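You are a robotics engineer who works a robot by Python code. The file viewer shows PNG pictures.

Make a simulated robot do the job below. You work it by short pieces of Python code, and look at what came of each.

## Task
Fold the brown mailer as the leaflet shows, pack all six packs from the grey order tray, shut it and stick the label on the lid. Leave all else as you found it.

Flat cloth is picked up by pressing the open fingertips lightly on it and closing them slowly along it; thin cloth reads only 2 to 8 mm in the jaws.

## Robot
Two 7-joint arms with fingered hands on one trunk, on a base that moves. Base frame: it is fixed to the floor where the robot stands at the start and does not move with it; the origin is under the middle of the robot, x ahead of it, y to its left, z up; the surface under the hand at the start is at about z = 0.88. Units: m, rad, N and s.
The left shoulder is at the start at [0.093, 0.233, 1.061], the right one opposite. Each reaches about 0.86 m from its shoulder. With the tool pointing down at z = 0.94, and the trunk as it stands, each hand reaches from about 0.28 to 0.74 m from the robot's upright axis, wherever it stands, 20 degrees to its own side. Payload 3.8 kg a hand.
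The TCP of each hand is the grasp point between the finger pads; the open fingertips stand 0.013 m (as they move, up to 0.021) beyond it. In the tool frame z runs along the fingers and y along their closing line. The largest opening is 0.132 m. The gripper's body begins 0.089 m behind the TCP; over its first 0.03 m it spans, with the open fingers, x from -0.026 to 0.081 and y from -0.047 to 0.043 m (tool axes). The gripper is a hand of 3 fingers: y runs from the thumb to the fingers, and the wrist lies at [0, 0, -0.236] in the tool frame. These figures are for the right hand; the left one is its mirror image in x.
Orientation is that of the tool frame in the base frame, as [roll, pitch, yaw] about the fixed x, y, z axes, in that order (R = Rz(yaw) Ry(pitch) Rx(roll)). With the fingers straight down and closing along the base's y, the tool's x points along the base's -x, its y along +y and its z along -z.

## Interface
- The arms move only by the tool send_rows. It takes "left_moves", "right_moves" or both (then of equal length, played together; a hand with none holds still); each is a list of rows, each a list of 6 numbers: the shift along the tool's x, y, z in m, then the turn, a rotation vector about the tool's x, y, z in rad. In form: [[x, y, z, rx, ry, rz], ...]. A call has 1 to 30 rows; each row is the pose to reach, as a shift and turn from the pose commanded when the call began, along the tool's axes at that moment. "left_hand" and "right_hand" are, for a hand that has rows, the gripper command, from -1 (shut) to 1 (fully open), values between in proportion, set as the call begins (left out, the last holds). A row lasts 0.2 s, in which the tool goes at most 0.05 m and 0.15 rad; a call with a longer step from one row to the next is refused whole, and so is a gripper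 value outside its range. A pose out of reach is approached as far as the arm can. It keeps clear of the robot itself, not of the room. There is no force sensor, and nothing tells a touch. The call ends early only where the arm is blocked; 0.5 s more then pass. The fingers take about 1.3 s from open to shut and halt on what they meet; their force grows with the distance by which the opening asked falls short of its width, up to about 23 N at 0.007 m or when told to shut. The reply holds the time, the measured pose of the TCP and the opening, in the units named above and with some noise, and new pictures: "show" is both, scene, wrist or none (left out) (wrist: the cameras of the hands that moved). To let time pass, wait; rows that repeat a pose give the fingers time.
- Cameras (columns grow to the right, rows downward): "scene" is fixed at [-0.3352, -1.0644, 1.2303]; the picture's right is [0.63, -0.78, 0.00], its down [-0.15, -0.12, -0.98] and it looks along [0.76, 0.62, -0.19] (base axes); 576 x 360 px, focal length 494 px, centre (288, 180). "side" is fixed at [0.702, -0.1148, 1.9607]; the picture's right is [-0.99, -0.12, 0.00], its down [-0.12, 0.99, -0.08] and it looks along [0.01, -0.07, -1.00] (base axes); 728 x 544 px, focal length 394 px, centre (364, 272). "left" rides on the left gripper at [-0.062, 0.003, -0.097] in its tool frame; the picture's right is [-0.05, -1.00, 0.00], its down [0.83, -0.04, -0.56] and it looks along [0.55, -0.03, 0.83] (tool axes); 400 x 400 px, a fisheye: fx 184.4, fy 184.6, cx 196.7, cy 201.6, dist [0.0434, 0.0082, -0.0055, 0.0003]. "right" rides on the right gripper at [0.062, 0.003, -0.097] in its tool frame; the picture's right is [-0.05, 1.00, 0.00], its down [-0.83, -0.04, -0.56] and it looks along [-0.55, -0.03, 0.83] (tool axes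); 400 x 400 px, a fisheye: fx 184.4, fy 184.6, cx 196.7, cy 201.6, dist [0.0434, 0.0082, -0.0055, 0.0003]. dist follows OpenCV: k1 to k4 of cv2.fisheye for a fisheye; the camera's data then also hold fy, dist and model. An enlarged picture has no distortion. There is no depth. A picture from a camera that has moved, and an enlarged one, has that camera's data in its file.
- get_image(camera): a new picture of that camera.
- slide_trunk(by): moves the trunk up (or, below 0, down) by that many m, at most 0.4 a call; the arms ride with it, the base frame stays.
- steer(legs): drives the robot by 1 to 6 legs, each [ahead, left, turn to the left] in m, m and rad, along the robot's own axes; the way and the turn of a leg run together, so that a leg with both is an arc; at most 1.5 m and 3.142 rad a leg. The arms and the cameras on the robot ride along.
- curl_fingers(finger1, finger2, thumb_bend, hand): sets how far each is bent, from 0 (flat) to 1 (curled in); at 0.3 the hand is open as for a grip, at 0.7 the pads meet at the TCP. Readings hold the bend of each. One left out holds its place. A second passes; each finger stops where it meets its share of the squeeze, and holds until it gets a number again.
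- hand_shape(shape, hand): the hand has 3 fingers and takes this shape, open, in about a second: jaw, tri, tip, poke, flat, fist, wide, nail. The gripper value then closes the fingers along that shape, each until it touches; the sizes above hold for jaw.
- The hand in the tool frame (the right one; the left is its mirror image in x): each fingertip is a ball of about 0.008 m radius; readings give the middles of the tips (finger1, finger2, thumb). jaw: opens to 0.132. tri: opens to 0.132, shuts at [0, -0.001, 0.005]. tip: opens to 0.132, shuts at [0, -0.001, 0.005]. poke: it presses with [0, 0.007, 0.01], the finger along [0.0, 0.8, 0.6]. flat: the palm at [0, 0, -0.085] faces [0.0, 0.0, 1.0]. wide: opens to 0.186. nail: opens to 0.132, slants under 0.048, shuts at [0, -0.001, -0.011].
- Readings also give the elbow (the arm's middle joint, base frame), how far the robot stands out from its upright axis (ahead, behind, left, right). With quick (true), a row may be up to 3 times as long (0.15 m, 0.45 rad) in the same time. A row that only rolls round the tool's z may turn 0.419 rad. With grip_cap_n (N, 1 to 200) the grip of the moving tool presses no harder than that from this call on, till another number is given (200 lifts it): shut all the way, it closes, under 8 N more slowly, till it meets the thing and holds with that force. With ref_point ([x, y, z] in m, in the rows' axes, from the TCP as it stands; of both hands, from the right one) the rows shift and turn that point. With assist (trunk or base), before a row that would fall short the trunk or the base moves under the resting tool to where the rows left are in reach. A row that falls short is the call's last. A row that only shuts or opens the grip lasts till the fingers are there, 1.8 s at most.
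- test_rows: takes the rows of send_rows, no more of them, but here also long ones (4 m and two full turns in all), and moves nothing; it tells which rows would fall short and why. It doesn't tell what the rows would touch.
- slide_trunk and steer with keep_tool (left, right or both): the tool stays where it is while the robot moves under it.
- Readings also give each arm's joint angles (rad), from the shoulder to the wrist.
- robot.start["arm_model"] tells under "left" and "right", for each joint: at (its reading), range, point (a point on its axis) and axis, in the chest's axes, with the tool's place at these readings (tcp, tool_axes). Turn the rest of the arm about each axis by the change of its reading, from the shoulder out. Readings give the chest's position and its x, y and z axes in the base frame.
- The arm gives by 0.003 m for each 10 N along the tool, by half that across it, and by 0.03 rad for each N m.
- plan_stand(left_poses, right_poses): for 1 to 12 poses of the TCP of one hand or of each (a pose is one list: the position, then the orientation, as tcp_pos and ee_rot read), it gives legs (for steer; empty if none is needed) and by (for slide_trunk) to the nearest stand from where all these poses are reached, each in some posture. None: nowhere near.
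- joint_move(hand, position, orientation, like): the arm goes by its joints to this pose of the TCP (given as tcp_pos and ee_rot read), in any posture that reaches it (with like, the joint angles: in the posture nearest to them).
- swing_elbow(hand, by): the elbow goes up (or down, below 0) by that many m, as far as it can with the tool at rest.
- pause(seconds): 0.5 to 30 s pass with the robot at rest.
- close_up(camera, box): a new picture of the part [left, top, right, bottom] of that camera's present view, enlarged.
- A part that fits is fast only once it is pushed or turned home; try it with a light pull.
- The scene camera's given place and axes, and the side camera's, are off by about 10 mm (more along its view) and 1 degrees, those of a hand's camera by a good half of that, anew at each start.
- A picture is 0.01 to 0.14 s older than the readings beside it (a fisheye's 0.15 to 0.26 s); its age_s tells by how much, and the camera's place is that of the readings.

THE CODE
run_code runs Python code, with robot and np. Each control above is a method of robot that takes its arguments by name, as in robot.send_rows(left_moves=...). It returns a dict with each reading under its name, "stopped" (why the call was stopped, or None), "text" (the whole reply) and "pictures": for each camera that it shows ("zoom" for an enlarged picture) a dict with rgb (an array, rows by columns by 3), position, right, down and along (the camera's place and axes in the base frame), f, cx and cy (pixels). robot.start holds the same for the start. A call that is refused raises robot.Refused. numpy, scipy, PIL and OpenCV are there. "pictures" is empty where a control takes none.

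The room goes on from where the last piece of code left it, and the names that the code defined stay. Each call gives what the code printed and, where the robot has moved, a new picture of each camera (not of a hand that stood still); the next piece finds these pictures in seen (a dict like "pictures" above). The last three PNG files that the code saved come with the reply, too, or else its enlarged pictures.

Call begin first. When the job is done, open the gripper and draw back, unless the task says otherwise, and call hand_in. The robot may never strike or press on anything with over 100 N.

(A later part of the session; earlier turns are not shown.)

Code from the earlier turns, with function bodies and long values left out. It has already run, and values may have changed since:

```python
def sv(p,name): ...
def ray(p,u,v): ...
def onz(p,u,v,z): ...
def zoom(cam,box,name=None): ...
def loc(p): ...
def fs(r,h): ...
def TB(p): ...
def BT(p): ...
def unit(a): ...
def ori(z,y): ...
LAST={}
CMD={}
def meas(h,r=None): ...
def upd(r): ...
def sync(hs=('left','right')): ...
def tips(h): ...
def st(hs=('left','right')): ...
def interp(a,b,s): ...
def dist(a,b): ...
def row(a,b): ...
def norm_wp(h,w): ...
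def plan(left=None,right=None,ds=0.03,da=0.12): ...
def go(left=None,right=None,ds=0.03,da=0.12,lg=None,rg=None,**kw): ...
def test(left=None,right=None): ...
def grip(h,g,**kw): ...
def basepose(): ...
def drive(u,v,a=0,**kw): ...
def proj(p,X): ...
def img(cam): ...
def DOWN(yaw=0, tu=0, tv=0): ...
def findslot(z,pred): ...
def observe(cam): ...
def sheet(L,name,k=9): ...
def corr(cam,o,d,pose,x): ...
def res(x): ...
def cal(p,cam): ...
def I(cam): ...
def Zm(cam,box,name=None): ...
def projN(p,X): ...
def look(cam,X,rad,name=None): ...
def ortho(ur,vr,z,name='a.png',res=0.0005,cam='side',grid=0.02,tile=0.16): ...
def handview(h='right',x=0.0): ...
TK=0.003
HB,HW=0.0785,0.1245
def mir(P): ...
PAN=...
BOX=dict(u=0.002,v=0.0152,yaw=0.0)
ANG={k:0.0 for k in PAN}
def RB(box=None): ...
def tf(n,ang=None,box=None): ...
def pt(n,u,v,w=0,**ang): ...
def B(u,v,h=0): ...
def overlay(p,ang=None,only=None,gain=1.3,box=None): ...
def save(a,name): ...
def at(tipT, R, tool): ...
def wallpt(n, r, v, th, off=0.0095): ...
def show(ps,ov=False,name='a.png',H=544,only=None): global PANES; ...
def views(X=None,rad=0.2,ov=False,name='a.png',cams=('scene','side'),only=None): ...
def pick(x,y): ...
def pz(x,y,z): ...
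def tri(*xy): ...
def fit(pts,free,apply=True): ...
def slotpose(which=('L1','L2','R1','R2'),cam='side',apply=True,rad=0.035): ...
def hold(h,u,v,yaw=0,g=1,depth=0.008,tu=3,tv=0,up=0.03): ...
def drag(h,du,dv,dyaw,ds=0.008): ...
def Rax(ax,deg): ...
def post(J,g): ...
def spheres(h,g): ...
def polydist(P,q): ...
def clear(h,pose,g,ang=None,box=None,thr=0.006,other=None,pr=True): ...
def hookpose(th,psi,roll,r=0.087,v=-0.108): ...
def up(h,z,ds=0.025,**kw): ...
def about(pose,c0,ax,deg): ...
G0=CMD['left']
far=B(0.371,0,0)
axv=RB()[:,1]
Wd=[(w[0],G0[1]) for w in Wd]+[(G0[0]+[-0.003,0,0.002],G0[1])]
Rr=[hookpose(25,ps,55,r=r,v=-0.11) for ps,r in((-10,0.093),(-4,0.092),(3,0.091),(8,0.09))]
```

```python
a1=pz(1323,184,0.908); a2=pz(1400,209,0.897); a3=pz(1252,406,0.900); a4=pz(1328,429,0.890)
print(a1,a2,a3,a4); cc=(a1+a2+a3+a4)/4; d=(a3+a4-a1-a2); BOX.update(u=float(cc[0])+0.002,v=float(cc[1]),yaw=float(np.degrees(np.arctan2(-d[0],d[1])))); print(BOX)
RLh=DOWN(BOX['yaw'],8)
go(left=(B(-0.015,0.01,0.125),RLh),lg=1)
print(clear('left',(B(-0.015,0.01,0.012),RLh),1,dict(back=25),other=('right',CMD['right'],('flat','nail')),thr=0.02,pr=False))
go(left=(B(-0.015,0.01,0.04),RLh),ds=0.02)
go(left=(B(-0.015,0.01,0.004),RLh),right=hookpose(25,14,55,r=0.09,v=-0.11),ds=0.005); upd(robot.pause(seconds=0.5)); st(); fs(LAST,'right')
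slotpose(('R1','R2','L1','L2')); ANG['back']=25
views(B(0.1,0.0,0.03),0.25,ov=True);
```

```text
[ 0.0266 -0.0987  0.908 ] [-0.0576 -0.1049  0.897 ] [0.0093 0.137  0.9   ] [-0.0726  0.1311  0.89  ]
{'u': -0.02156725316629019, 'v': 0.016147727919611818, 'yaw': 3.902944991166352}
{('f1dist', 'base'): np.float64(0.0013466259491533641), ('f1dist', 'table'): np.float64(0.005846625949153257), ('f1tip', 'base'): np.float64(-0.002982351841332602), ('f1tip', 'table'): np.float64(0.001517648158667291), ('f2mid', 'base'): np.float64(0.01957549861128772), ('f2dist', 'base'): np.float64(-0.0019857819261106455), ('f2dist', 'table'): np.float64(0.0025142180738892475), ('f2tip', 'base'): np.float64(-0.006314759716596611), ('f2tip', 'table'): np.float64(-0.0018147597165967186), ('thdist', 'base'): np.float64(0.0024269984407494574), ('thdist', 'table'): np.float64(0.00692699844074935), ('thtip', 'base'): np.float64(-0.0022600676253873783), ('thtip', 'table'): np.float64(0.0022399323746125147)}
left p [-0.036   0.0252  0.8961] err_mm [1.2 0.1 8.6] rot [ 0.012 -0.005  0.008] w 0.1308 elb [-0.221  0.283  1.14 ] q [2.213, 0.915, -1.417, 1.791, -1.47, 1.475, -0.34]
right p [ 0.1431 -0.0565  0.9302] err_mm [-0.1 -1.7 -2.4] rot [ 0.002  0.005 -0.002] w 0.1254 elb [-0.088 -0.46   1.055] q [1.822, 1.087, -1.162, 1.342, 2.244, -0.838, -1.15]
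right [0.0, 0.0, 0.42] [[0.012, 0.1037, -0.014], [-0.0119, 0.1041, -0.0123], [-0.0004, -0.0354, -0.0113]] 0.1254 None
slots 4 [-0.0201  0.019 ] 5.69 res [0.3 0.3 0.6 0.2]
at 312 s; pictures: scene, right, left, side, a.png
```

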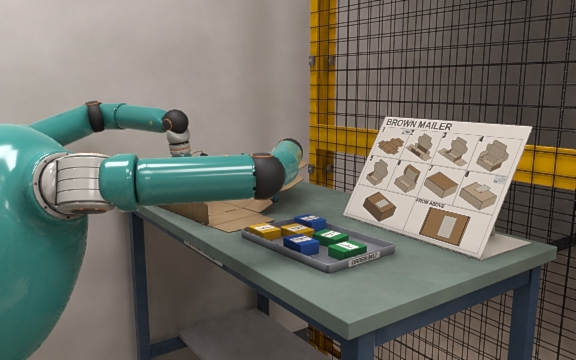

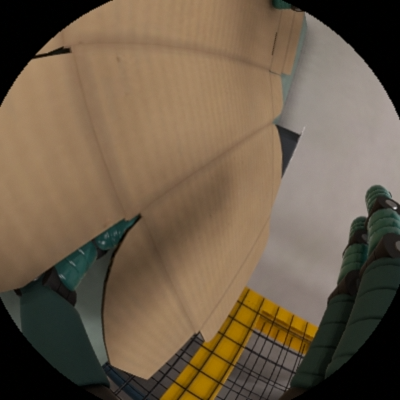

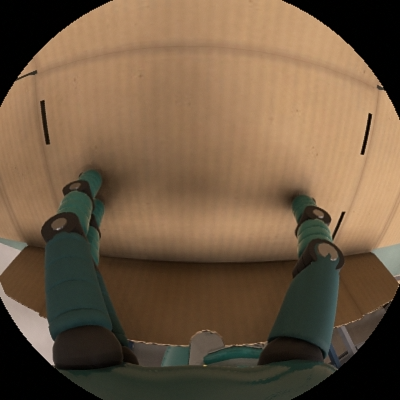

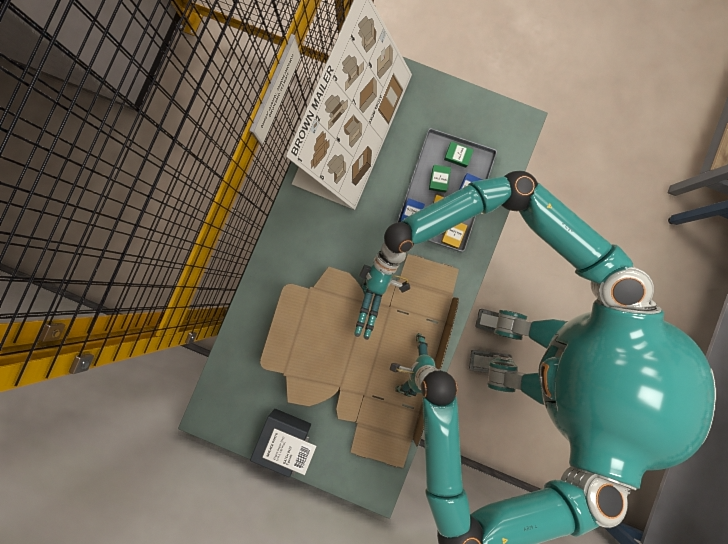

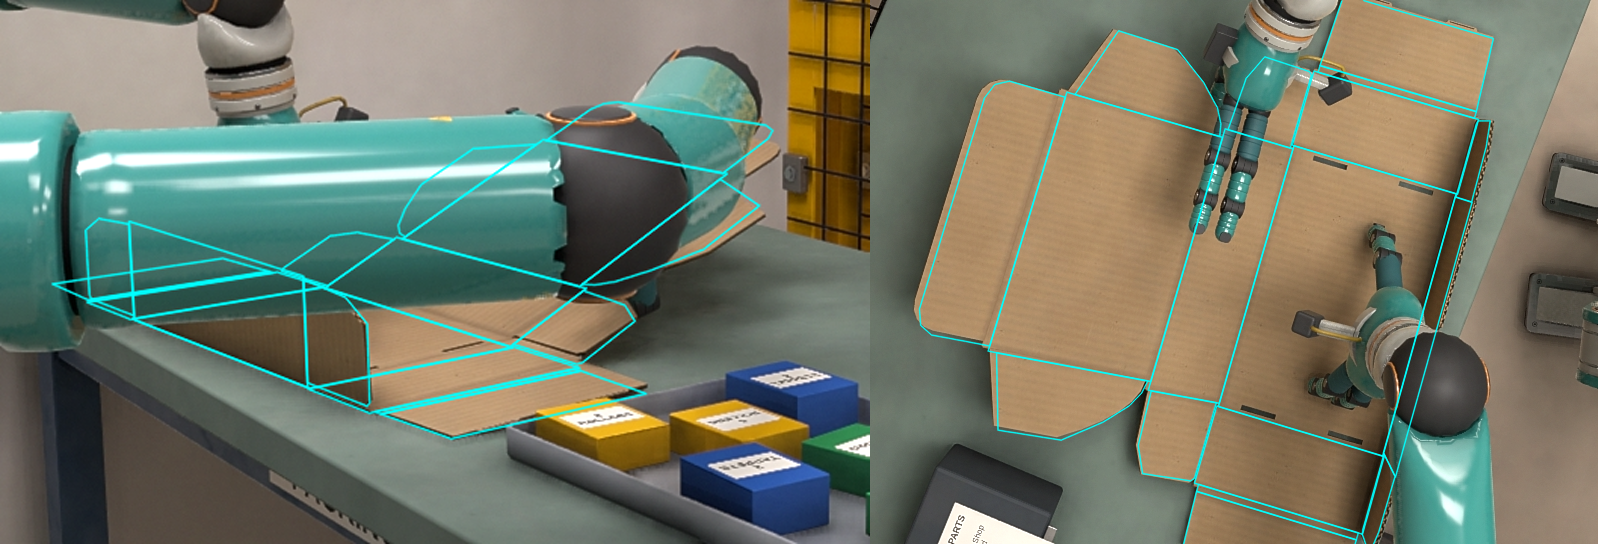

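```python
p,R=CMD['left']; go(left=(p+[0,0,-0.001],Rax(RB()[:,0],2.5)@R),da=0.03)
upd(robot.curl_fingers(finger1=0.45,finger2=0.45,hand='right')); upd(robot.pause(seconds=1)); fs(LAST,'right')
seq=[(35,28,55),(45,40,55),(55,48,55),(65,55,55),(73,60,54),(80,63,53)]
for a in seq: clear('right',hookpose(*a,r=0.089,v=-0.11),(0.3,'nail'),dict(back=a[0]),other=('left',CMD['left'],1))
go(right=[hookpose(*a,r=0.089,v=-0.11) for a in seq[:3]],ds=0.008,da=0.08); upd(robot.pause(seconds=0.5)); st(); fs(LAST,'right')
slotpose(('R1','R2','L1','L2')); ANG['back']=55
views(B(0.1,0.0,0.06),0.25,ov=True);
```

```text
right [0.45, 0.4, 0.42] [[0.0127, 0.0488, 0.0049], [-0.0118, 0.0582, 0.0066], [-0.0003, -0.036, -0.0097]] 0.0726 None
    thtip/lid:1 thprox/flapR:1 thtip/flapR:2 thdist/flapR:3 thdist/lid:3 thmid/flapR:4
    thtip/lid:1 thprox/flapR:1 thtip/flapR:2 thdist/flapR:3 thdist/lid:3 thmid/flapR:4
    thtip/lid:1 thprox/flapR:1 thtip/flapR:2 thdist/flapR:3 thdist/lid:3 thmid/flapR:4
    thprox/flapR:1 thtip/lid:1 thtip/flapR:2 thdist/flapR:3 thdist/lid:3 thmid/flapR:4
    thprox/flapR:0 thtip/lid:1 thtip/flapR:2 thdist/flapR:3 thdist/lid:3 thmid/flapR:3
    thprox/flapR:-0 thtip/lid:1 thtip/flapR:2 thdist/flapR:3 thdist/lid:3 thmid/flapR:3
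left p [-0.0363  0.0245  0.8959] err_mm [ 1.  -0.6  9.4] rot [-0.019 -0.009  0.003] w 0.1316 elb [-0.219  0.277  1.144] q [2.206, 0.906, -1.426, 1.789, -1.478, 1.471, -0.34]
right p [ 0.1111 -0.0499  0.9639] err_mm [ 0.3  0.5 -1.1] rot [0.004 0.006 0.004] w 0.0719 elb [-0.117 -0.514  1.078] q [1.827, 1.281, -1.285, 1.799, 1.78, -0.307, -1.094]
right [0.45, 0.45, 0.45] [[0.0127, 0.0488, 0.0049], [-0.0121, 0.0487, 0.0053], [0.0004, -0.0352, -0.0109]] 0.0719 None
slots 3 [-0.02    0.0183] 5.58 res [0.  0.1 0.1]
at 318 s; pictures: scene, right, side, a.png
```

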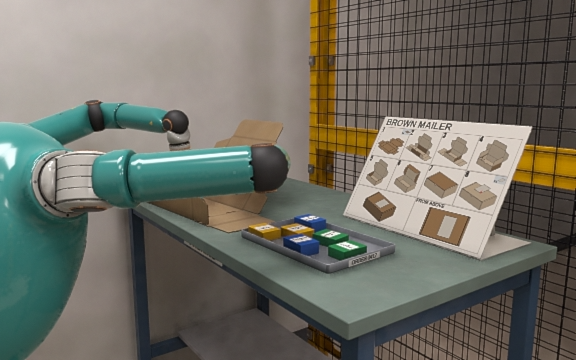

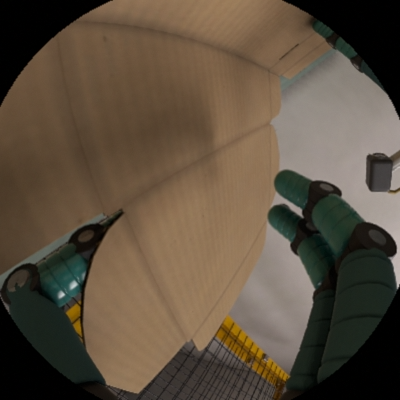

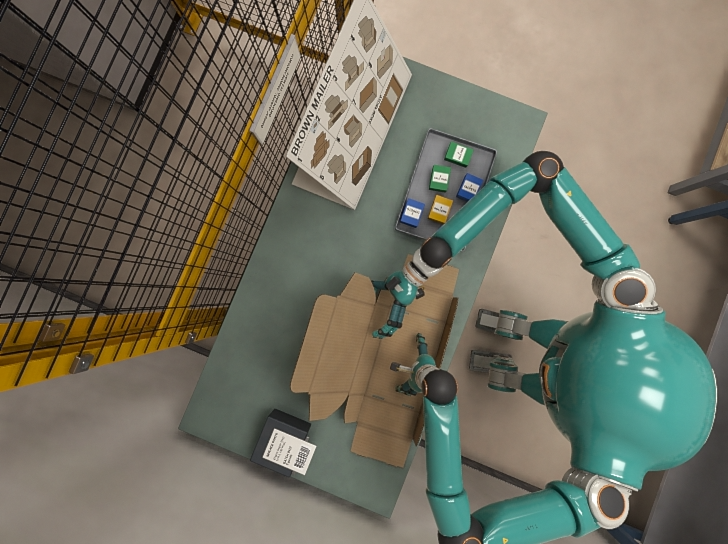

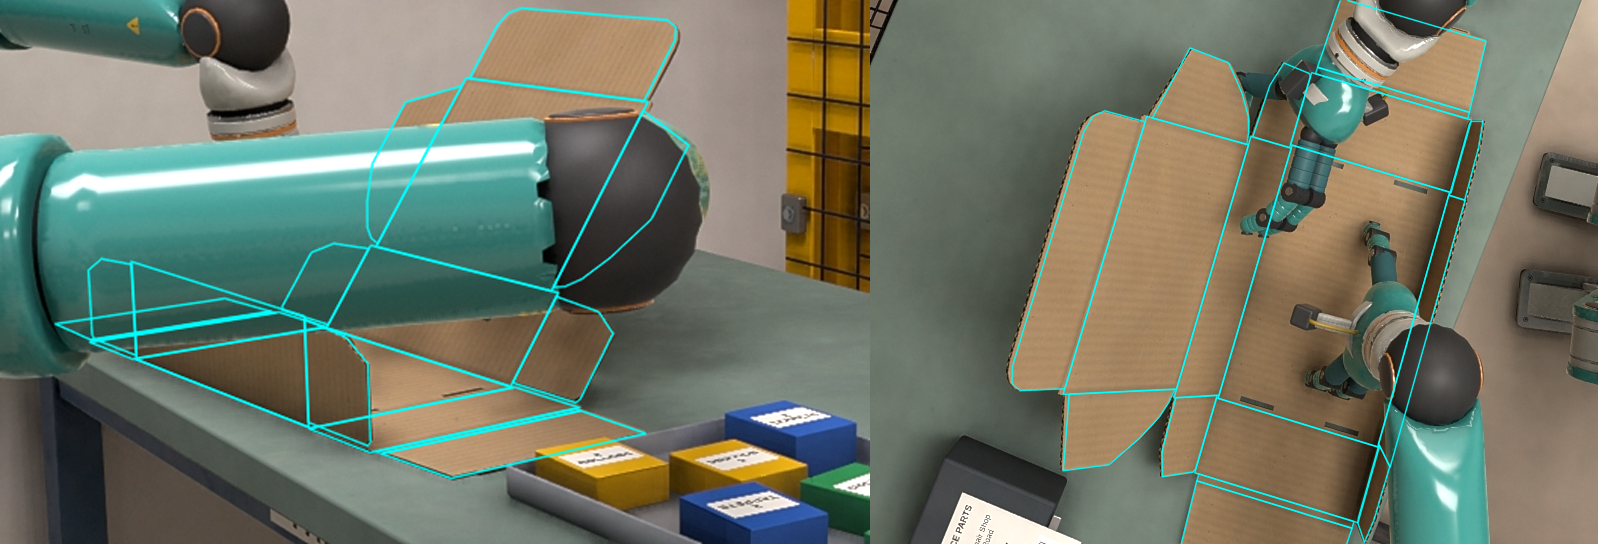

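```python
go(right=[hookpose(*a,r=0.089,v=-0.11) for a in seq[3:]],ds=0.008,da=0.05); upd(robot.pause(seconds=15)); st(); fs(LAST,'right')
ANG['back']=80; pa=look('side',B(0.1,0,0.08),0.25)
go(right=[hookpose(*a,r=0.089,v=-0.11) for a in [(65,55,55),(50,45,55)]],ds=0.008,da=0.06)
go(right=[hookpose(47,45,55,r=0.089,v=-0.12),hookpose(47,45,55,r=0.089,v=-0.23)],ds=0.015); upd(robot.pause(seconds=0.5)); st()
slotpose(('R1','R2','L1','L2')); ANG['back']=58
views(B(0.1,0.0,0.08),0.25,ov=True);
```

```text
left p [-0.0364  0.0245  0.8957] err_mm [ 0.8 -0.6  9.2] rot [-0.02  -0.008  0.002] w 0.1312 elb [-0.217  0.278  1.14 ] q [2.206, 0.904, -1.426, 1.787, -1.478, 1.473, -0.342]
right p [ 0.0746 -0.0545  0.9778] err_mm [-0.4 -0.3 -1.2] rot [ 0.002 -0.004  0.005] w 0.0706 elb [-0.132 -0.536  1.042] q [1.606, 1.319, -1.049, 2.058, 0.81, -0.354, -0.414]
right [0.45, 0.45, 0.44] [[0.0127, 0.0488, 0.0049], [-0.0121, 0.0487, 0.0053], [-0.0002, -0.0338, -0.0106]] 0.0706 None
left p [-0.0366  0.0247  0.8959] err_mm [ 0.6 -0.4  9.4] rot [-0.019 -0.009  0.004] w 0.132 elb [-0.217  0.279  1.145] q [2.19, 0.899, -1.435, 1.785, -1.485, 1.463, -0.342]
right p [ 0.1336 -0.171   0.9566] err_mm [ 1.6 -1.1 -0.3] rot [-0.003 -0.003 -0.002] w 0.0694 elb [-0.164 -0.575  1.064] q [1.51, 1.459, -0.986, 1.714, 2.318, -0.518, -1.7]
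slots 4 [-0.0202  0.0182] 5.5 res [0.1 0.1 0.1 0.1]
at 339 s; pictures: scene, right, side, a.png
```

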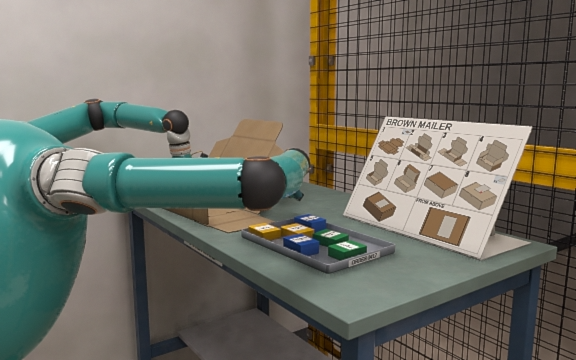

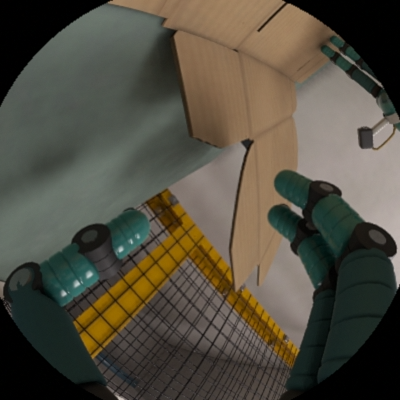

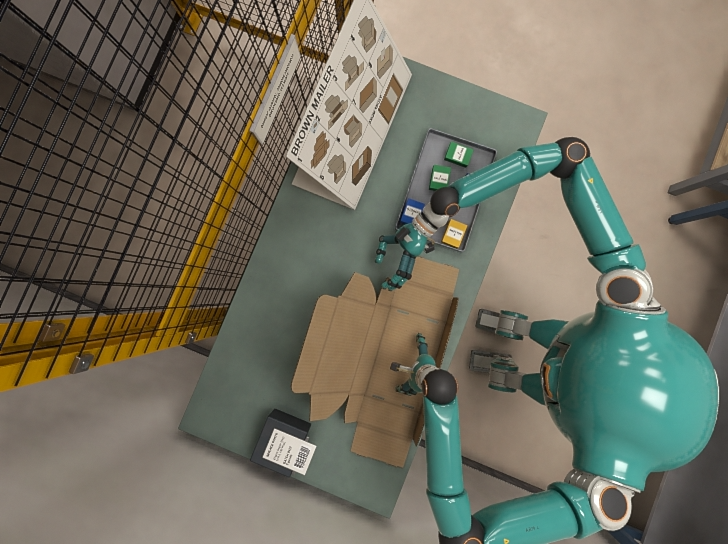

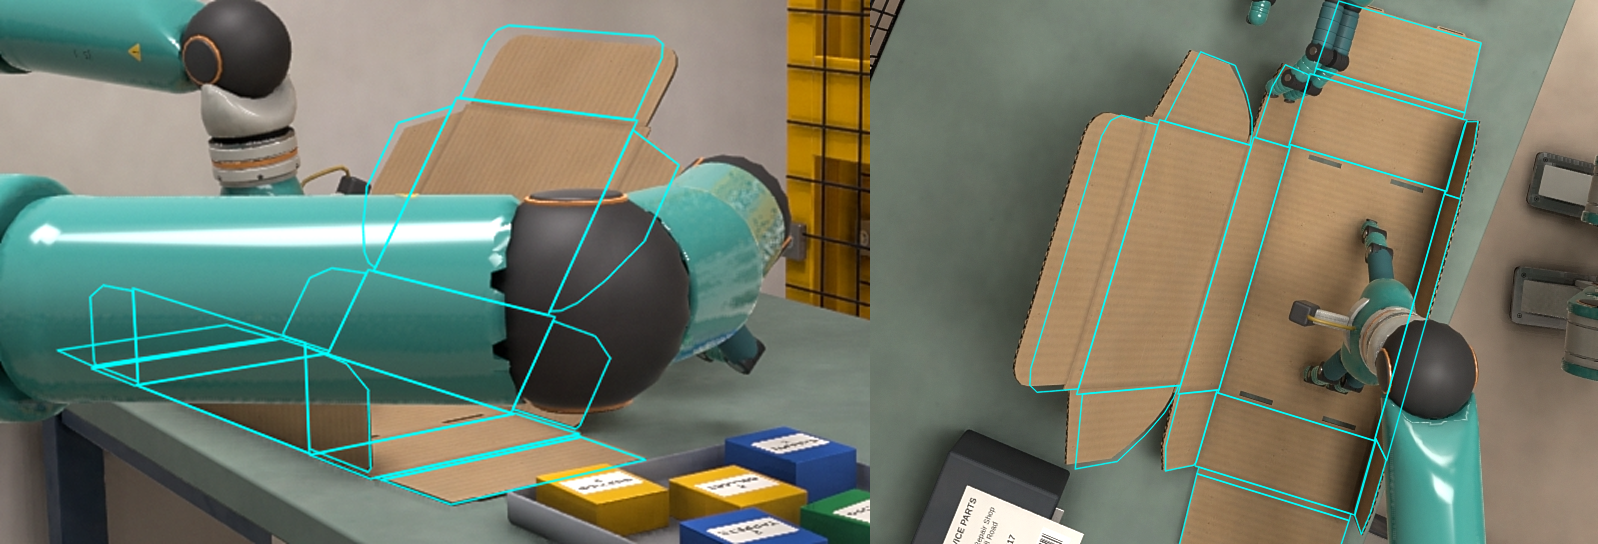

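```python
ANG['back']=55
def aim(az,el,roll):
    # fingers point at azimuth az (0=+u, 90=+v, box axes), el below level; roll 0: tool y level (to the left of the pointing)
    a,e=np.radians([az,el]); z=np.array([np.cos(a)*np.cos(e),np.sin(a)*np.cos(e),-np.sin(e)]); y=np.array([-np.sin(a),np.cos(a),0])
    return RB()@ori(z,y)@Rax([0,0,1],roll)
def touch(h,R,g,n,u,v,ang,side=-1,gap=0.0,parts=('tip',)):
    # pose with the nearest tip ball on panel n at flat point (u,v); side -1 = outer face
    Rn,t=tf(n,ang); nrm=Rn[:,2]*side; S=[(cc,r) for nm,cc,r in spheres(h,g) if any(nm.endswith(q) for q in parts)]
    cc,r=min(S,key=lambda s:(R@s[0])@nrm-s[1]); X=Rn@np.array([u,v,0])+t+nrm*(r+TK/2+gap)
    return (X-R@cc,R)
def score(h,pose,g,ang,other=None,skip=('tip','dist')):
    o=clear(h,pose,g,ang,thr=0.03,other=other,pr=False)
    return min([d for (a,b),d in o.items() if not(any(a.endswith(s) for s in skip) and b in PAN)]+[0.03])
res_=[]
for az in (110,120,130):
  for el in (15,25,35):
    for roll in (-120,-90,-60,-30,0,60,90,120):
        R=aim(az,el,roll); s=[score('right',touch('right',R,-1,'back',HB+0.063,-0.095,dict(back=th)),-1,dict(back=th)) for th in (53,116)]
        res_.append((min(s),az,el,roll,np.round(s,3)))
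for r_ in sorted(res_,key=lambda t:-t[0])[:10]: print(r_)
print('now',np.round(RB().T@CMD['right'][1],2))
for u,tu,yaw in [(-0.015,8,0),(-0.03,14,0),(-0.03,16,15),(-0.025,18,0),(-0.025,18,-15)]:
    print(u,tu,yaw); clear('left',(B(u,-0.02,0.016),DOWN(BOX['yaw']+yaw,tu)),1,dict(back=118),thr=0.012)
save(np.zeros((8,8,3),np.uint8),'a.png')
```

```text
(np.float64(0.0012996579196813303), 130, 25, -60, array([0.001, 0.002]))
(np.float64(-0.0007560764444981723), 130, 15, -60, array([ 0.01 , -0.001]))
(np.float64(-0.0015123866128681513), 130, 15, 120, array([-0.002,  0.008]))
(np.float64(-0.0022771712066641265), 120, 15, 120, array([-0.002,  0.004]))
(np.float64(-0.002603705808724849), 120, 25, -60, array([-0.003, -0.002]))
(np.float64(-0.0029406067369935843), 130, 35, -30, array([-0.003, -0.   ]))
(np.float64(-0.004155979654355112), 110, 15, 120, array([-0.003, -0.004]))
(np.float64(-0.004785746121569252), 120, 15, -60, array([ 0.008, -0.005]))
(np.float64(-0.004958107327329665), 130, 25, 120, array([-0.005,  0.012]))
(np.float64(-0.005421807633471203), 130, 15, -30, array([-0.005, -0.004]))
now [[-0.71 -0.58  0.4 ]
 [-0.    0.57  0.82]
 [-0.71  0.58 -0.41]]
-0.015 8 0
    wrist/tuck:-46 wrist/lid:-27 cam/lid:-10 f2tip/base:-3 body/lid:1 f1tip/base:1 f2dist/base:2 f2tip/table:2 thtip/base:2
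-0.03 14 0
    wrist/tuck:-20 cam/lid:-19 f2tip/base:-4 f2dist/base:-0 f2tip/table:0 f1tip/base:1 thtip/base:3 f2dist/table:4 f1dist/base:6
-0.03 16 15
    cam/lid:-14 wrist/tuck:-12 f2tip/base:-9 f2dist/base:-6 f2tip/table:-6 f1tip/base:-4 f2prox/front:-4 f2mid/front:-2 f2dist/table:-1
-0.025 18 0
    cam/lid:-17 wrist/tuck:-8 f2tip/base:-6 f2dist/base:-1 f2tip/table:-1 f1tip/base:2 f2dist/table:3 thtip/base:3 f1dist/base:6
-0.025 18 -15
    cam/lid:-15 wrist/tuck:-8 thtip/base:-3 f2tip/base:0 thtip/table:2 thdist/base:2 f2dist/base:4 f2tip/table:5 thdist/table:6
at 339 s; pictures: a.png
```

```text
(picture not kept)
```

```python
def holdpose(h,u,v,yaw,tu,g,tv=0,depth=0.0):
    # tips level on the base: roll about tool x so that thumb and lower finger touch together
    R=RB()@DOWN(yaw,tu,tv); S={nm:cc for nm,cc,r in spheres(h,g) if nm.endswith('tip')}
    for _ in range(4):
        zf=min((R@S['f1tip'])[2],(R@S['f2tip'])[2]); zt=(R@S['thtip'])[2]; sep=abs(S['f1tip'][1]-S['thtip'][1])
        if sep<0.03: break
        R=R@Rax([1,0,0],np.degrees((zf-zt)/sep)*1.0)
    low=min((R@c_)[2] for c_ in S.values())
    return (np.r_[B(u,v)[:2],0.892-low-depth],R)
out=[]
for u in (-0.005,-0.015,-0.025):
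  for tu in (14,18,22):
    for yaw in (-60,-45,-30,30,45,60):
      for g in (0.3,-0.3):
        P_=holdpose('left',u,-0.05,yaw,tu,g); o=clear('left',P_,g,dict(back=117),thr=0.03,pr=False)
        out.append((min(d for (a,b),d in o.items() if b not in('base','table','sideR')),u,tu,yaw,g))
for r_ in sorted(out,key=lambda t:-t[0])[:8]: print(r_)
for th in (53,70,90,116):
  res_=[]
  for az in (115,125,135,145):
    for el in (15,22,30):
      for roll in (-90,-75,-60,-45):
        R=aim(az,el,roll); res_.append((round(score('right',touch('right',R,-1,'back',HB+0.064,-0.095,dict(back=th)),-1,dict(back=th),skip=('tip','dist','mid')),4),az,el,roll))
  print(th,sorted(res_,key=lambda t:-t[0])[:6])
save(np.zeros((8,8,3),np.uint8),'a.png')
```

```text
(np.float64(-0.004521257202185226), -0.025, 22, -30, -0.3)
(np.float64(-0.0063896393632051855), -0.025, 22, -30, 0.3)
(np.float64(-0.012525046473711367), -0.025, 18, -30, -0.3)
(np.float64(-0.013431322444068916), -0.015, 22, -30, -0.3)
(np.float64(-0.014935634596227494), -0.025, 22, 30, 0.3)
(np.float64(-0.015299704605088862), -0.015, 22, -30, 0.3)
(np.float64(-0.015663660178534204), -0.025, 18, -30, 0.3)
(np.float64(-0.017717792996432676), -0.025, 22, 30, -0.3)
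53 [(np.float64(0.0103), 125, 15, -60), (np.float64(0.0103), 135, 15, -60), (np.float64(0.0103), 145, 15, -60), (np.float64(0.0091), 145, 15, -75), (np.float64(0.0076), 145, 15, -45), (np.float64(0.0072), 125, 22, -60)]
70 [(np.float64(0.0283), 145, 22, -60), (np.float64(0.0273), 145, 22, -45), (np.float64(0.0242), 135, 15, -75), (np.float64(0.0242), 145, 15, -75), (np.float64(0.0223), 125, 15, -75), (np.float64(0.0218), 135, 15, -60)]
90 [(0.03, 125, 15, -90), (0.03, 135, 15, -90), (0.03, 135, 15, -75), (0.03, 135, 22, -90), (0.03, 135, 22, -75), (0.03, 135, 30, -75)]
116 [(0.03, 135, 22, -90), (0.03, 135, 30, -90), (0.03, 135, 30, -75), (0.03, 145, 15, -90), (0.03, 145, 22, -90), (0.03, 145, 22, -75)]
at 339 s; pictures: a.png
```

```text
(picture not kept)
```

```python
for th in (53,70,90,116):
  res_=[]
  for az in (115,125,135):
    for el in (10,15,22,30):
      for roll in (90,105,120,135,150):
        R=aim(az,el,roll); res_.append((round(float(score('right',touch('right',R,-1,'back',HB+0.064,-0.1,dict(back=th)),-1,dict(back=th),skip=('tip','dist','mid'))),4),az,el,roll))
  print(th,sorted(res_,key=lambda t:-t[0])[:6])
clear('left',holdpose('left',-0.025,-0.05,-30,22,0.3),0.3,dict(back=117));
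save(np.zeros((8,8,3),np.uint8),'a.png')
```

```text
53 [(0.0079, 125, 15, 135), (0.0076, 125, 10, 120), (0.0076, 135, 10, 120), (0.0072, 135, 15, 120), (0.0065, 115, 15, 135), (0.0061, 125, 22, 135)]
70 [(0.0198, 135, 15, 120), (0.0191, 125, 10, 120), (0.0191, 135, 10, 120), (0.0182, 135, 10, 105), (0.0181, 125, 15, 120), (0.017, 135, 15, 105)]
90 [(0.03, 135, 15, 120), (0.03, 135, 22, 105), (0.0299, 135, 15, 105), (0.0293, 135, 15, 135), (0.029, 125, 15, 105), (0.0281, 135, 15, 90)]
116 [(0.03, 125, 22, 90), (0.03, 125, 30, 90), (0.03, 125, 30, 105), (0.03, 135, 22, 90), (0.03, 135, 22, 105), (0.03, 135, 30, 90)]
    cam/lid:-6 wrist/tuck:-3 thtip/base:-2 f2tip/base:-2 thprox/front:-2 thmid/front:-2 f2dist/base:2 thtip/table:2 f2tip/table:2
at 339 s; pictures: a.png
```

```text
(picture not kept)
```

```python
p,R=CMD['right']; go(right=(p+[-0.02,-0.07,0.05],R))
upd(robot.curl_fingers(finger1=0.3,finger2=0.3,hand='right')); upd(robot.hand_shape(shape='jaw',hand='right')); grip('right',-1)
up('left',0.915); HP=holdpose('left',-0.022,-0.05,-30,22,0.3)
go(left=(HP[0]+[0,0,0.02],HP[1]),lg=0.3)
drive(-0.51,-0.13,np.radians(22),keep_tool='both'); sync(); st()
PS=[(50,125,15,130),(70,127,17,120),(90,128,22,105),(105,126,25,96),(117,125,26,92)]
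def pp(th,az,el,roll,r=0.064,v=-0.1,gap=0): return touch('right',aim(az,el,roll),-1,'back',HB+r,v,dict(back=th),gap=gap)
pre=pp(*PS[0],v=-0.24,gap=0.005); pre=(pre[0]+[0,0,0.03],pre[1]); print(pre[0])
test(right=[pre]+[pp(*a) for a in PS])
save(np.zeros((8,8,3),np.uint8),'a.png')
```

```text
base [-0.5134 -0.1293  0.2853] None
left p [-0.038  -0.0318  0.9185] err_mm [0. 0. 0.] rot [0. 0. 0.] w 0.0864 elb [-0.216  0.268  1.15 ] q [2.201, 0.792, -1.363, 1.911, -1.63, 1.353, -0.665]
right p [ 0.1112 -0.2397  1.0055] err_mm [0. 0. 0.] rot [0. 0. 0.] w 0.0 elb [-0.208 -0.61   1.138] q [1.141, 1.871, -0.717, 1.869, 2.808, -0.557, -2.04]
[ 0.1431 -0.2087  0.9462]
right hand would fall short: row 1, 2, 3 (row 1: joint 6 at its end (1 is at the shoulder); short by 0.013 m and 0.262 rad; another posture of the arm reaches the last pose; with assist the robot looks for a place from which the rows are in reach)
right fingertips at the last pose, as now bent (base frame): [[0.619, -0.072, 0.945], [0.641, -0.062, 0.943], [0.631, -0.07, 0.942]]
at 352 s; pictures: scene, right, left, side, a.png
```

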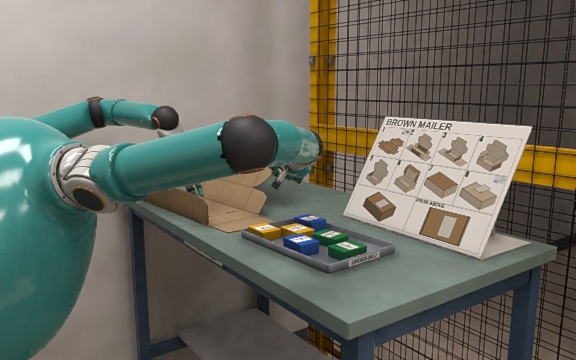

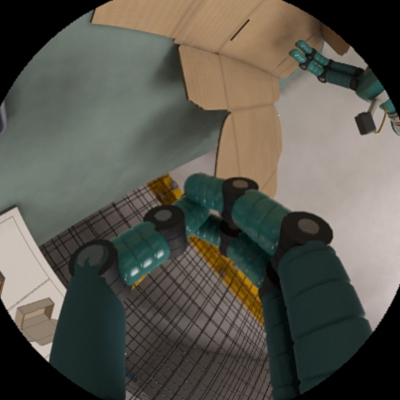

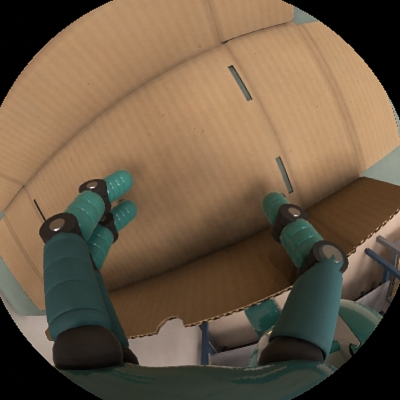

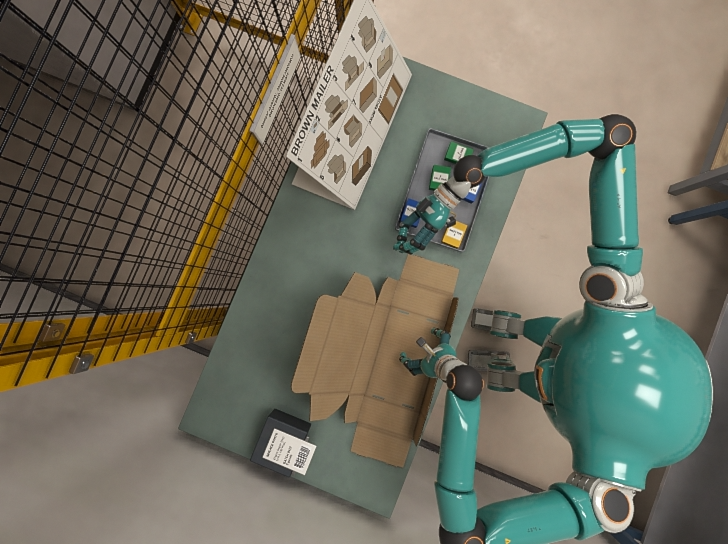

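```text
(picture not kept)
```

```python
def pinchmove(h,u,v,yaw,vg=-0.01,ds=0.012,lift=0.001):
    if CMD[h][0][2]<0.995: up(h,0.998)
    RG=DOWN(90+BOX['yaw'],3) if h=='left' else DOWN(90+BOX['yaw'],3)
    go(**{h:(B(-HB,vg,0.115),RG),h[0]+'g':-0.3}); go(**{h:(B(-HB,vg,0.053),RG)},ds=0.02); grip(h,-1,grip_cap_n=20); upd(robot.pause(seconds=0.5))
    p,R=CMD[h]; CMDp=go(**{h:(p+[0,0,lift],R)})
    drag(h,u-BOX['u'],v-BOX['v'],yaw-BOX['yaw'],ds=ds); upd(robot.pause(seconds=0.5))
    grip(h,-0.3,grip_cap_n=200); up(h,1.0)
pinchmove('left',-0.04,0.018,-6); st()
slotpose(); views(B(0.05,0.0,0.08),0.28,ov=True);
```

```text
left p [-0.1182  0.018   1.0012] err_mm [0.9 1.8 1.2] rot [0.004 0.002 0.003] w 0.0459 elb [-0.255  0.288  1.22 ] q [2.414, 0.941, -1.372, 1.915, -1.152, 1.562, 1.122]
right p [ 0.1113 -0.2395  1.0054] err_mm [ 0.   0.2 -0.1] rot [-0.    -0.     0.002] w 0.0 elb [-0.207 -0.61   1.139] q [1.14, 1.868, -0.721, 1.868, 2.806, -0.557, -2.042]
slots 4 [-0.0368  0.019 ] -5.33 res [0.1 0.1 0.1 0.1]
at 366 s; pictures: scene, left, side, a.png
```

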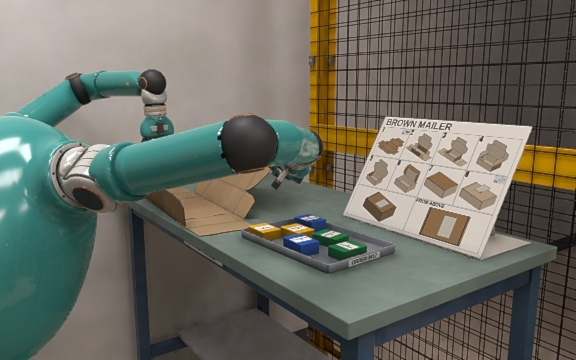

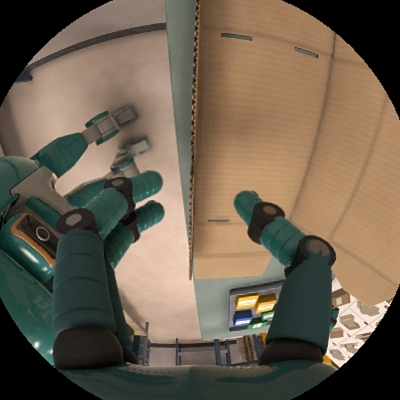

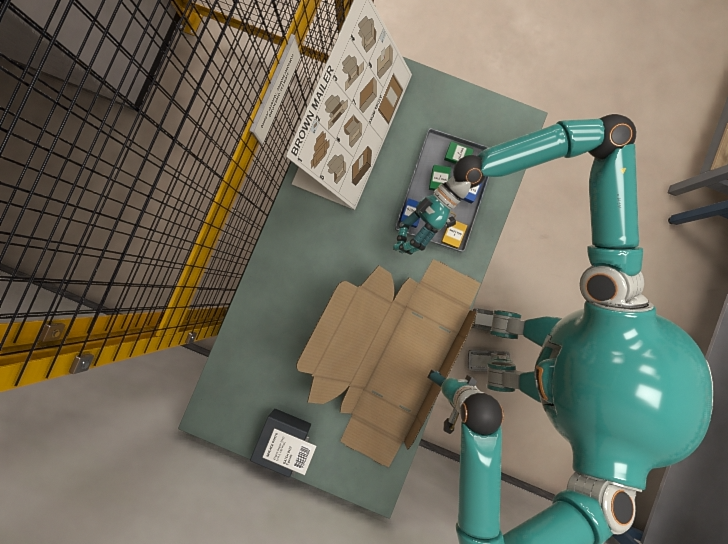

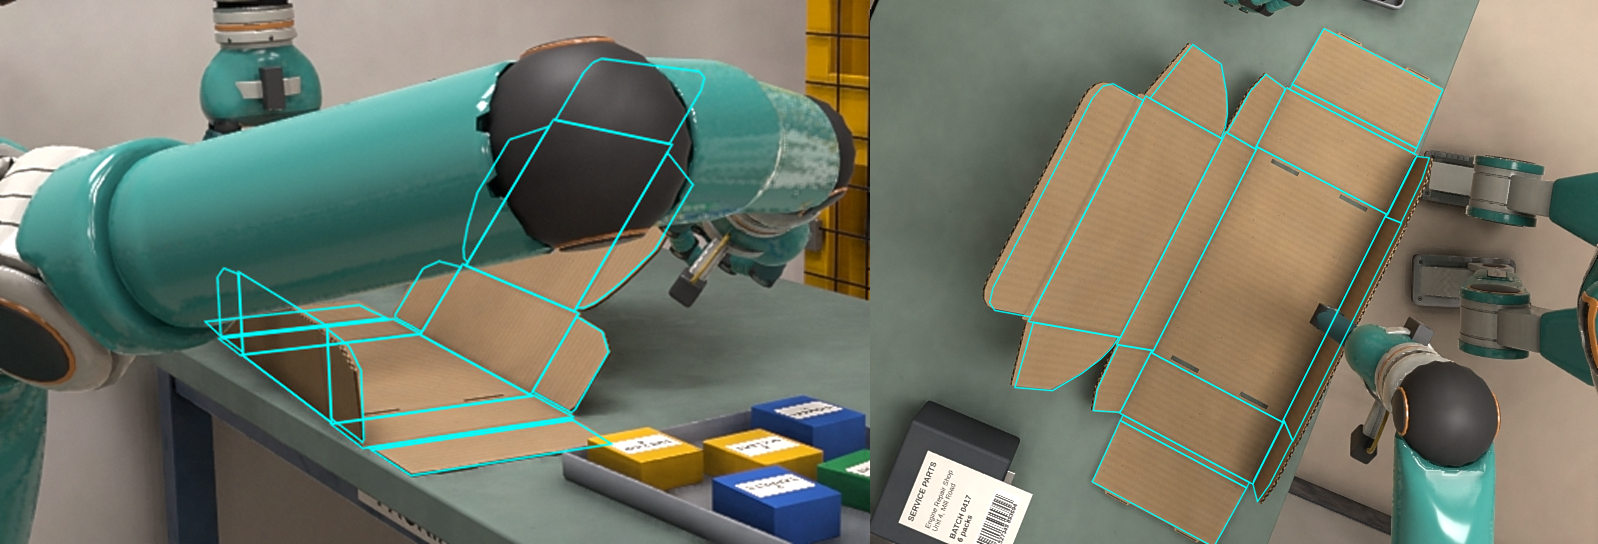

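```python
ANG['back']=54
HP=holdpose('left',-0.02,-0.05,-30,22,0.3)
go(left=[(HP[0]+[-0.01,0,0.105],HP[1])],lg=0.3); go(left=(HP[0]+[0,0,0.008],HP[1]),ds=0.02); go(left=(HP[0]+[0,0,-0.008],HP[1]),ds=0.005); st(['left']); print(tips('left'))
slotpose()
def shift(P,d): return (P[0]+RB()@np.array(d,float),P[1])
app=[shift(pp(50,95,22,100,v=-0.24),[0.02,0,0.03]),shift(pp(50,108,17,125,v=-0.19),[0.025,0,0.0]),shift(pp(50,120,15,130,v=-0.13),[0.012,0,-0.003]),pp(*PS[0],gap=0.002)]
for i,w in enumerate(plan(right=app,ds=0.04,da=0.3)['right']): print(i,np.round(w[0]-0.236*w[1][:,2],3),end=''); clear('right',w,-1,thr=0.008)
test(right=app+[pp(*a) for a in PS])
save(np.zeros((8,8,3),np.uint8),'a.png')
```

```text
left p [-0.0624 -0.0302  0.898 ] err_mm [-1.  -1.3  6.9] rot [-0.013  0.002  0.002] w 0.0839 elb [-0.224  0.293  1.127] q [2.115, 0.848, -1.318, 2.016, -1.656, 1.314, -0.82]
[[-0.0222  0.0023  0.899 ]
 [-0.0398  0.0171  0.8915]
 [-0.091  -0.0716  0.8926]]
slots 4 [-0.0369  0.019 ] -5.33 res [0.1 0.1 0.1 0.1]
0 [ 0.051 -0.445  1.094]    
1 [ 0.067 -0.449  1.082]    
2 [ 0.083 -0.454  1.065]    
3 [ 0.097 -0.459  1.043]    thmid/tray:3 thprox/tray:7
4 [ 0.127 -0.435  1.019]    thprox/tray:1 body/tray:7
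5 [ 0.156 -0.41   0.989]    body/tray:-15 wrist/tray:6
6 [ 0.175 -0.373  0.984]    body/tray:-18 wrist/tray:2
7 [ 0.194 -0.334  0.978]    wrist/tray:-3
8 [ 0.204 -0.293  0.979]    f1dist/back:6 f1tip/back:6 f1dist/lid:7
every row is in reach
right fingertips at the last pose, as now bent (base frame): [[0.581, -0.072, 0.945], [0.605, -0.067, 0.943], [0.594, -0.073, 0.942]]
at 373 s; pictures: scene, left, side, a.png
```

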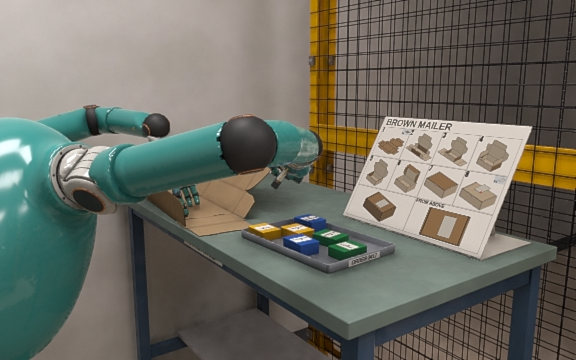

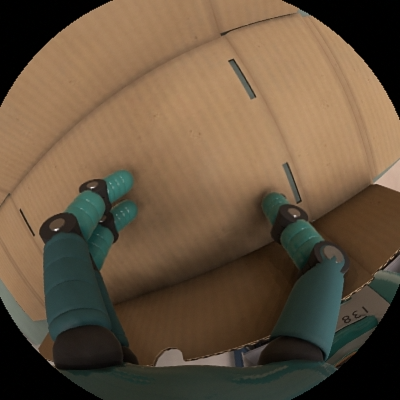

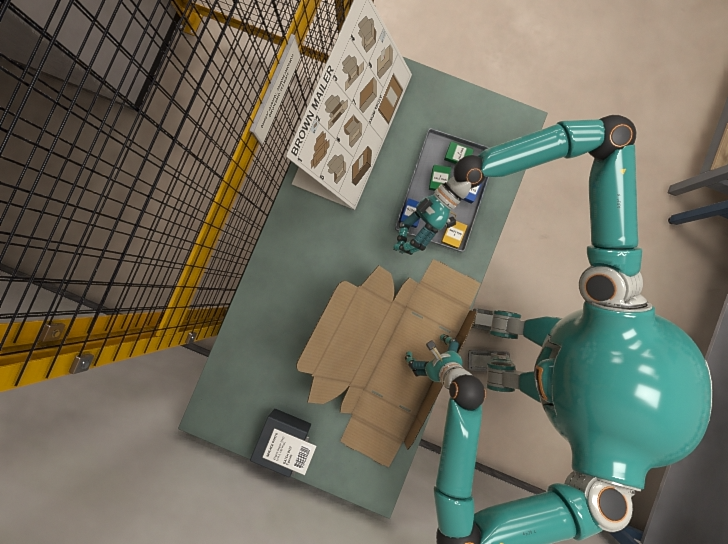

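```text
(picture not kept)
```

```python
PS=[(51,124,20,135),(70,126,22,122),(90,127,25,105),(105,126,27,96),(117,125,27,92)]
app=[shift(pp(50,95,28,100,v=-0.235),[0.03,0,0.045]),shift(pp(50,106,26,125,v=-0.185),[0.04,0,0.022]),shift(pp(50,117,23,135,v=-0.13),[0.025,0,0.008]),pp(*PS[0],gap=0.002)]
for i,w in enumerate(plan(right=app,ds=0.025,da=0.3)['right']): print(i,np.round(w[0]-0.236*w[1][:,2],3),end=''); clear('right',w,-1,thr=0.012)
test(right=app+[pp(*a) for a in PS])
save(np.zeros((8,8,3),np.uint8),'a.png')
```

```text
0 [ 0.051 -0.441  1.103]    
1 [ 0.07  -0.441  1.101]    
2 [ 0.089 -0.443  1.093]    
3 [ 0.108 -0.444  1.081]    
4 [ 0.126 -0.428  1.072]    
5 [ 0.144 -0.412  1.06 ]    
6 [ 0.161 -0.396  1.047]    
7 [ 0.171 -0.375  1.039]    
8 [ 0.182 -0.354  1.03 ]    
9 [ 0.192 -0.332  1.02 ]    
10 [ 0.194 -0.312  1.01 ]    
11 [ 0.197 -0.291  1.   ]    cam/flapR:4 f1tip/back:5 f1dist/back:5 f1dist/lid:6 f1mid/lid:8 f1tip/lid:8 f1mid/flapR:11 f1dist/flapR:11
every row is in reach
right fingertips at the last pose, as now bent (base frame): [[0.581, -0.072, 0.945], [0.605, -0.067, 0.943], [0.594, -0.073, 0.942]]
at 373 s; pictures: scene, side, a.png
```

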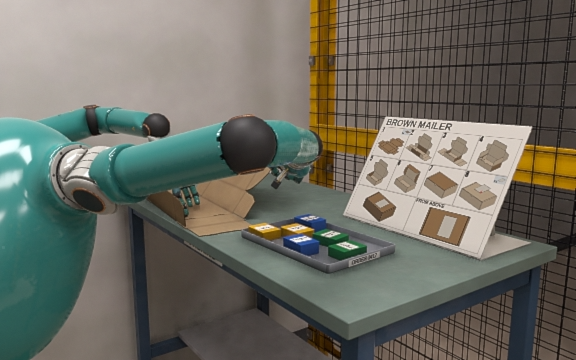

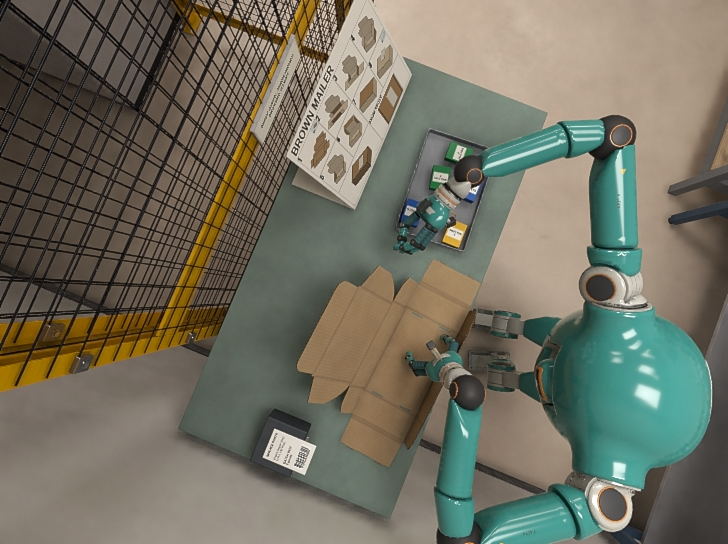

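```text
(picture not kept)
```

```python
def gos(h,W,**kw):
    for w in (W if isinstance(W,list) else [W]):
        if not go(**{h:w},**kw): return False
        e=BT(LAST[h+'_elbow'])
        if e[2]<1.02 and e[0]>-0.2:
            upd(robot.swing_elbow(hand=h,by=0.06)); print('elbow raised',np.round(e,3),np.round(BT(LAST[h+'_elbow']),3))
        if h=='left' and e[1]>0.35: print('LEFT ELBOW NEAR WALL',e); return False
    return True
ok=gos('right',app,ds=0.02); st(['right'])
ok=ok and gos('right',[pp(*a) for a in PS[1:3]],ds=0.008,da=0.06); upd(robot.pause(seconds=0.5)); st(); fs(LAST,'right')
slotpose(); ANG['back']=90
views(B(0.05,0.0,0.1),0.26,ov=True);
```

```text
elbow raised [-0.075 -0.471  1.013] [-0.07  -0.474  1.055]
right p [ 0.0895 -0.0957  0.9198] err_mm [-0.9  0.7  0.7] rot [ 0.001 -0.005 -0.004] w 0.0 elb [-0.06  -0.442  1.025] q [1.618, 1.077, -1.086, 1.077, 2.705, -1.412, -0.813]
elbow raised [-0.066 -0.448  1.01 ] [-0.06  -0.449  1.063]
left p [-0.0624 -0.0315  0.8983] err_mm [-1.  -2.5  7.2] rot [-0.008 -0.001  0.003] w 0.0854 elb [-0.221  0.289  1.128] q [2.112, 0.846, -1.319, 2.018, -1.662, 1.314, -0.819]
right p [ 0.0557 -0.0904  0.9456] err_mm [ 1.6 -1.6  0.1] rot [-0.005  0.    -0.001] w 0.0 elb [-0.066 -0.463  1.051] q [1.677, 1.164, -1.098, 1.288, 2.651, -1.354, -1.215]
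right [0.73, 0.73, 0.73] [[0.0118, -0.0002, 0.0027], [-0.0124, -0.0003, 0.0042], [-0.0005, -0.0033, 0.0008]] 0.0 None
slots 3 [-0.0368  0.0206] -4.88 res [2.9 1.7 1.8]
at 384 s; pictures: scene, right, side, a.png
```

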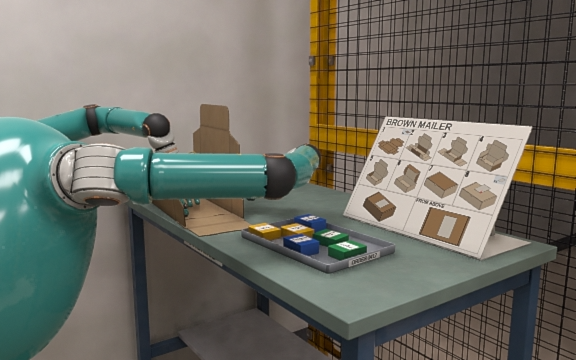

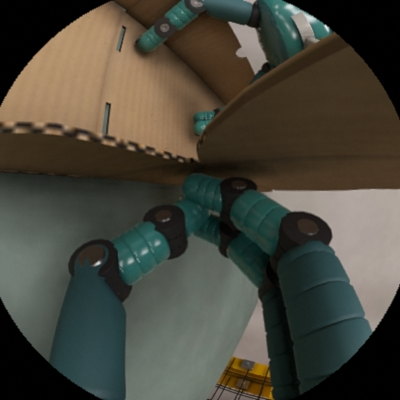

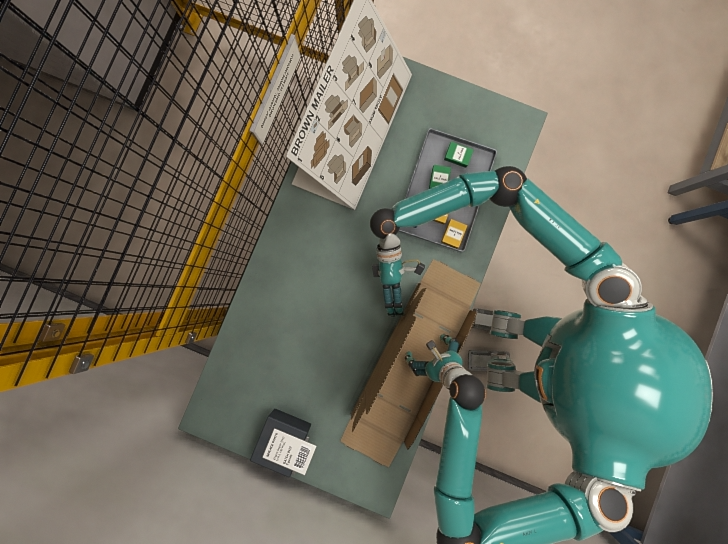

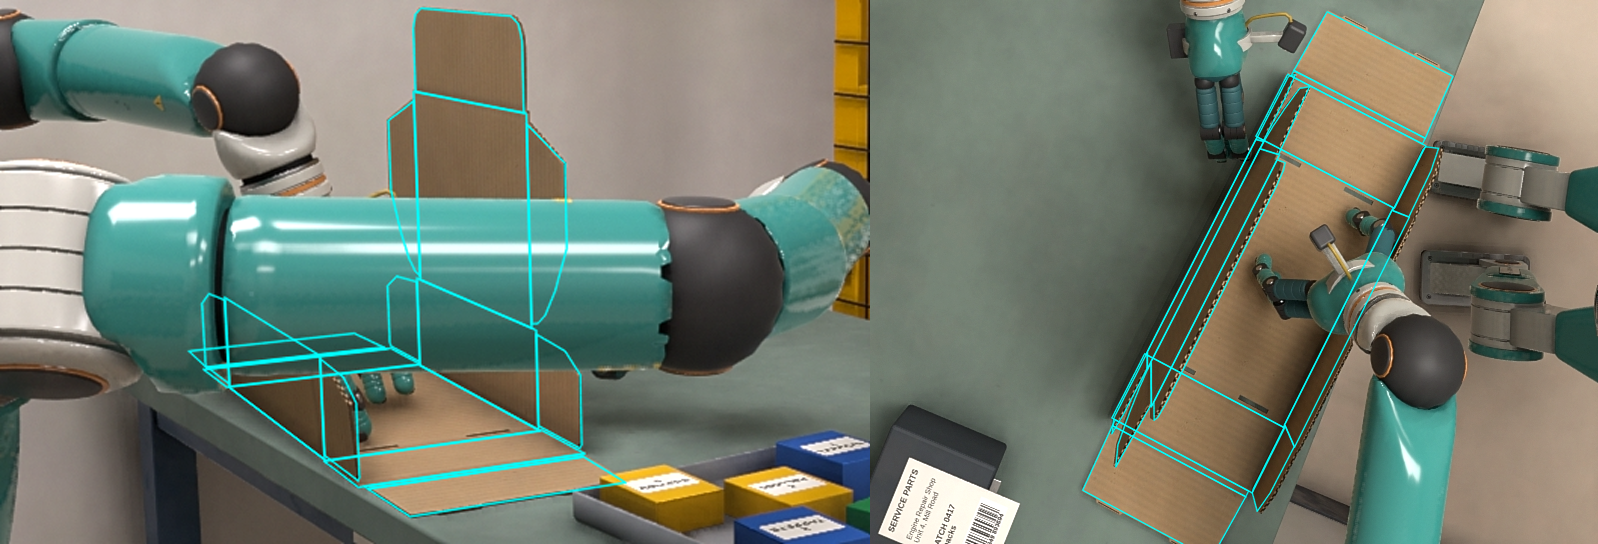

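```python
gos('right',[pp(*a) for a in PS[3:]],ds=0.008,da=0.06); upd(robot.pause(seconds=1)); st()
ANG['back']=117; pa=look('scene',B(0.03,0,0.12),0.2); oa=overlay(pa)
upd(robot.pause(seconds=20))
gos('right',[pp(*a) for a in [PS[3],PS[2],(76,126,23,118)]],ds=0.01,da=0.06); upd(robot.pause(seconds=1))
slotpose(); ANG['back']=90
views(B(0.05,0.0,0.1),0.26,ov=True); save(oa,'b.png')
```

```text
left p [-0.0603 -0.0315  0.8993] err_mm [ 1.1 -2.6  8.2] rot [-0.008 -0.003 -0.001] w 0.0851 elb [-0.221  0.291  1.127] q [2.105, 0.845, -1.325, 2.019, -1.672, 1.309, -0.815]
right p [ 0.0268 -0.0871  0.9463] err_mm [ 2.1 -2.1  0.9] rot [-0.    -0.004 -0.008] w 0.0 elb [-0.076 -0.487  1.039] q [1.557, 1.215, -0.942, 1.492, 2.532, -1.246, -1.3]
elbow raised [-0.065 -0.454  1.019] [-0.059 -0.451  1.074]
slots 3 [-0.0364  0.02  ] -5.38 res [3.4 1.6 1.8]
at 413 s; pictures: scene, right, side, a.png, b.png
```

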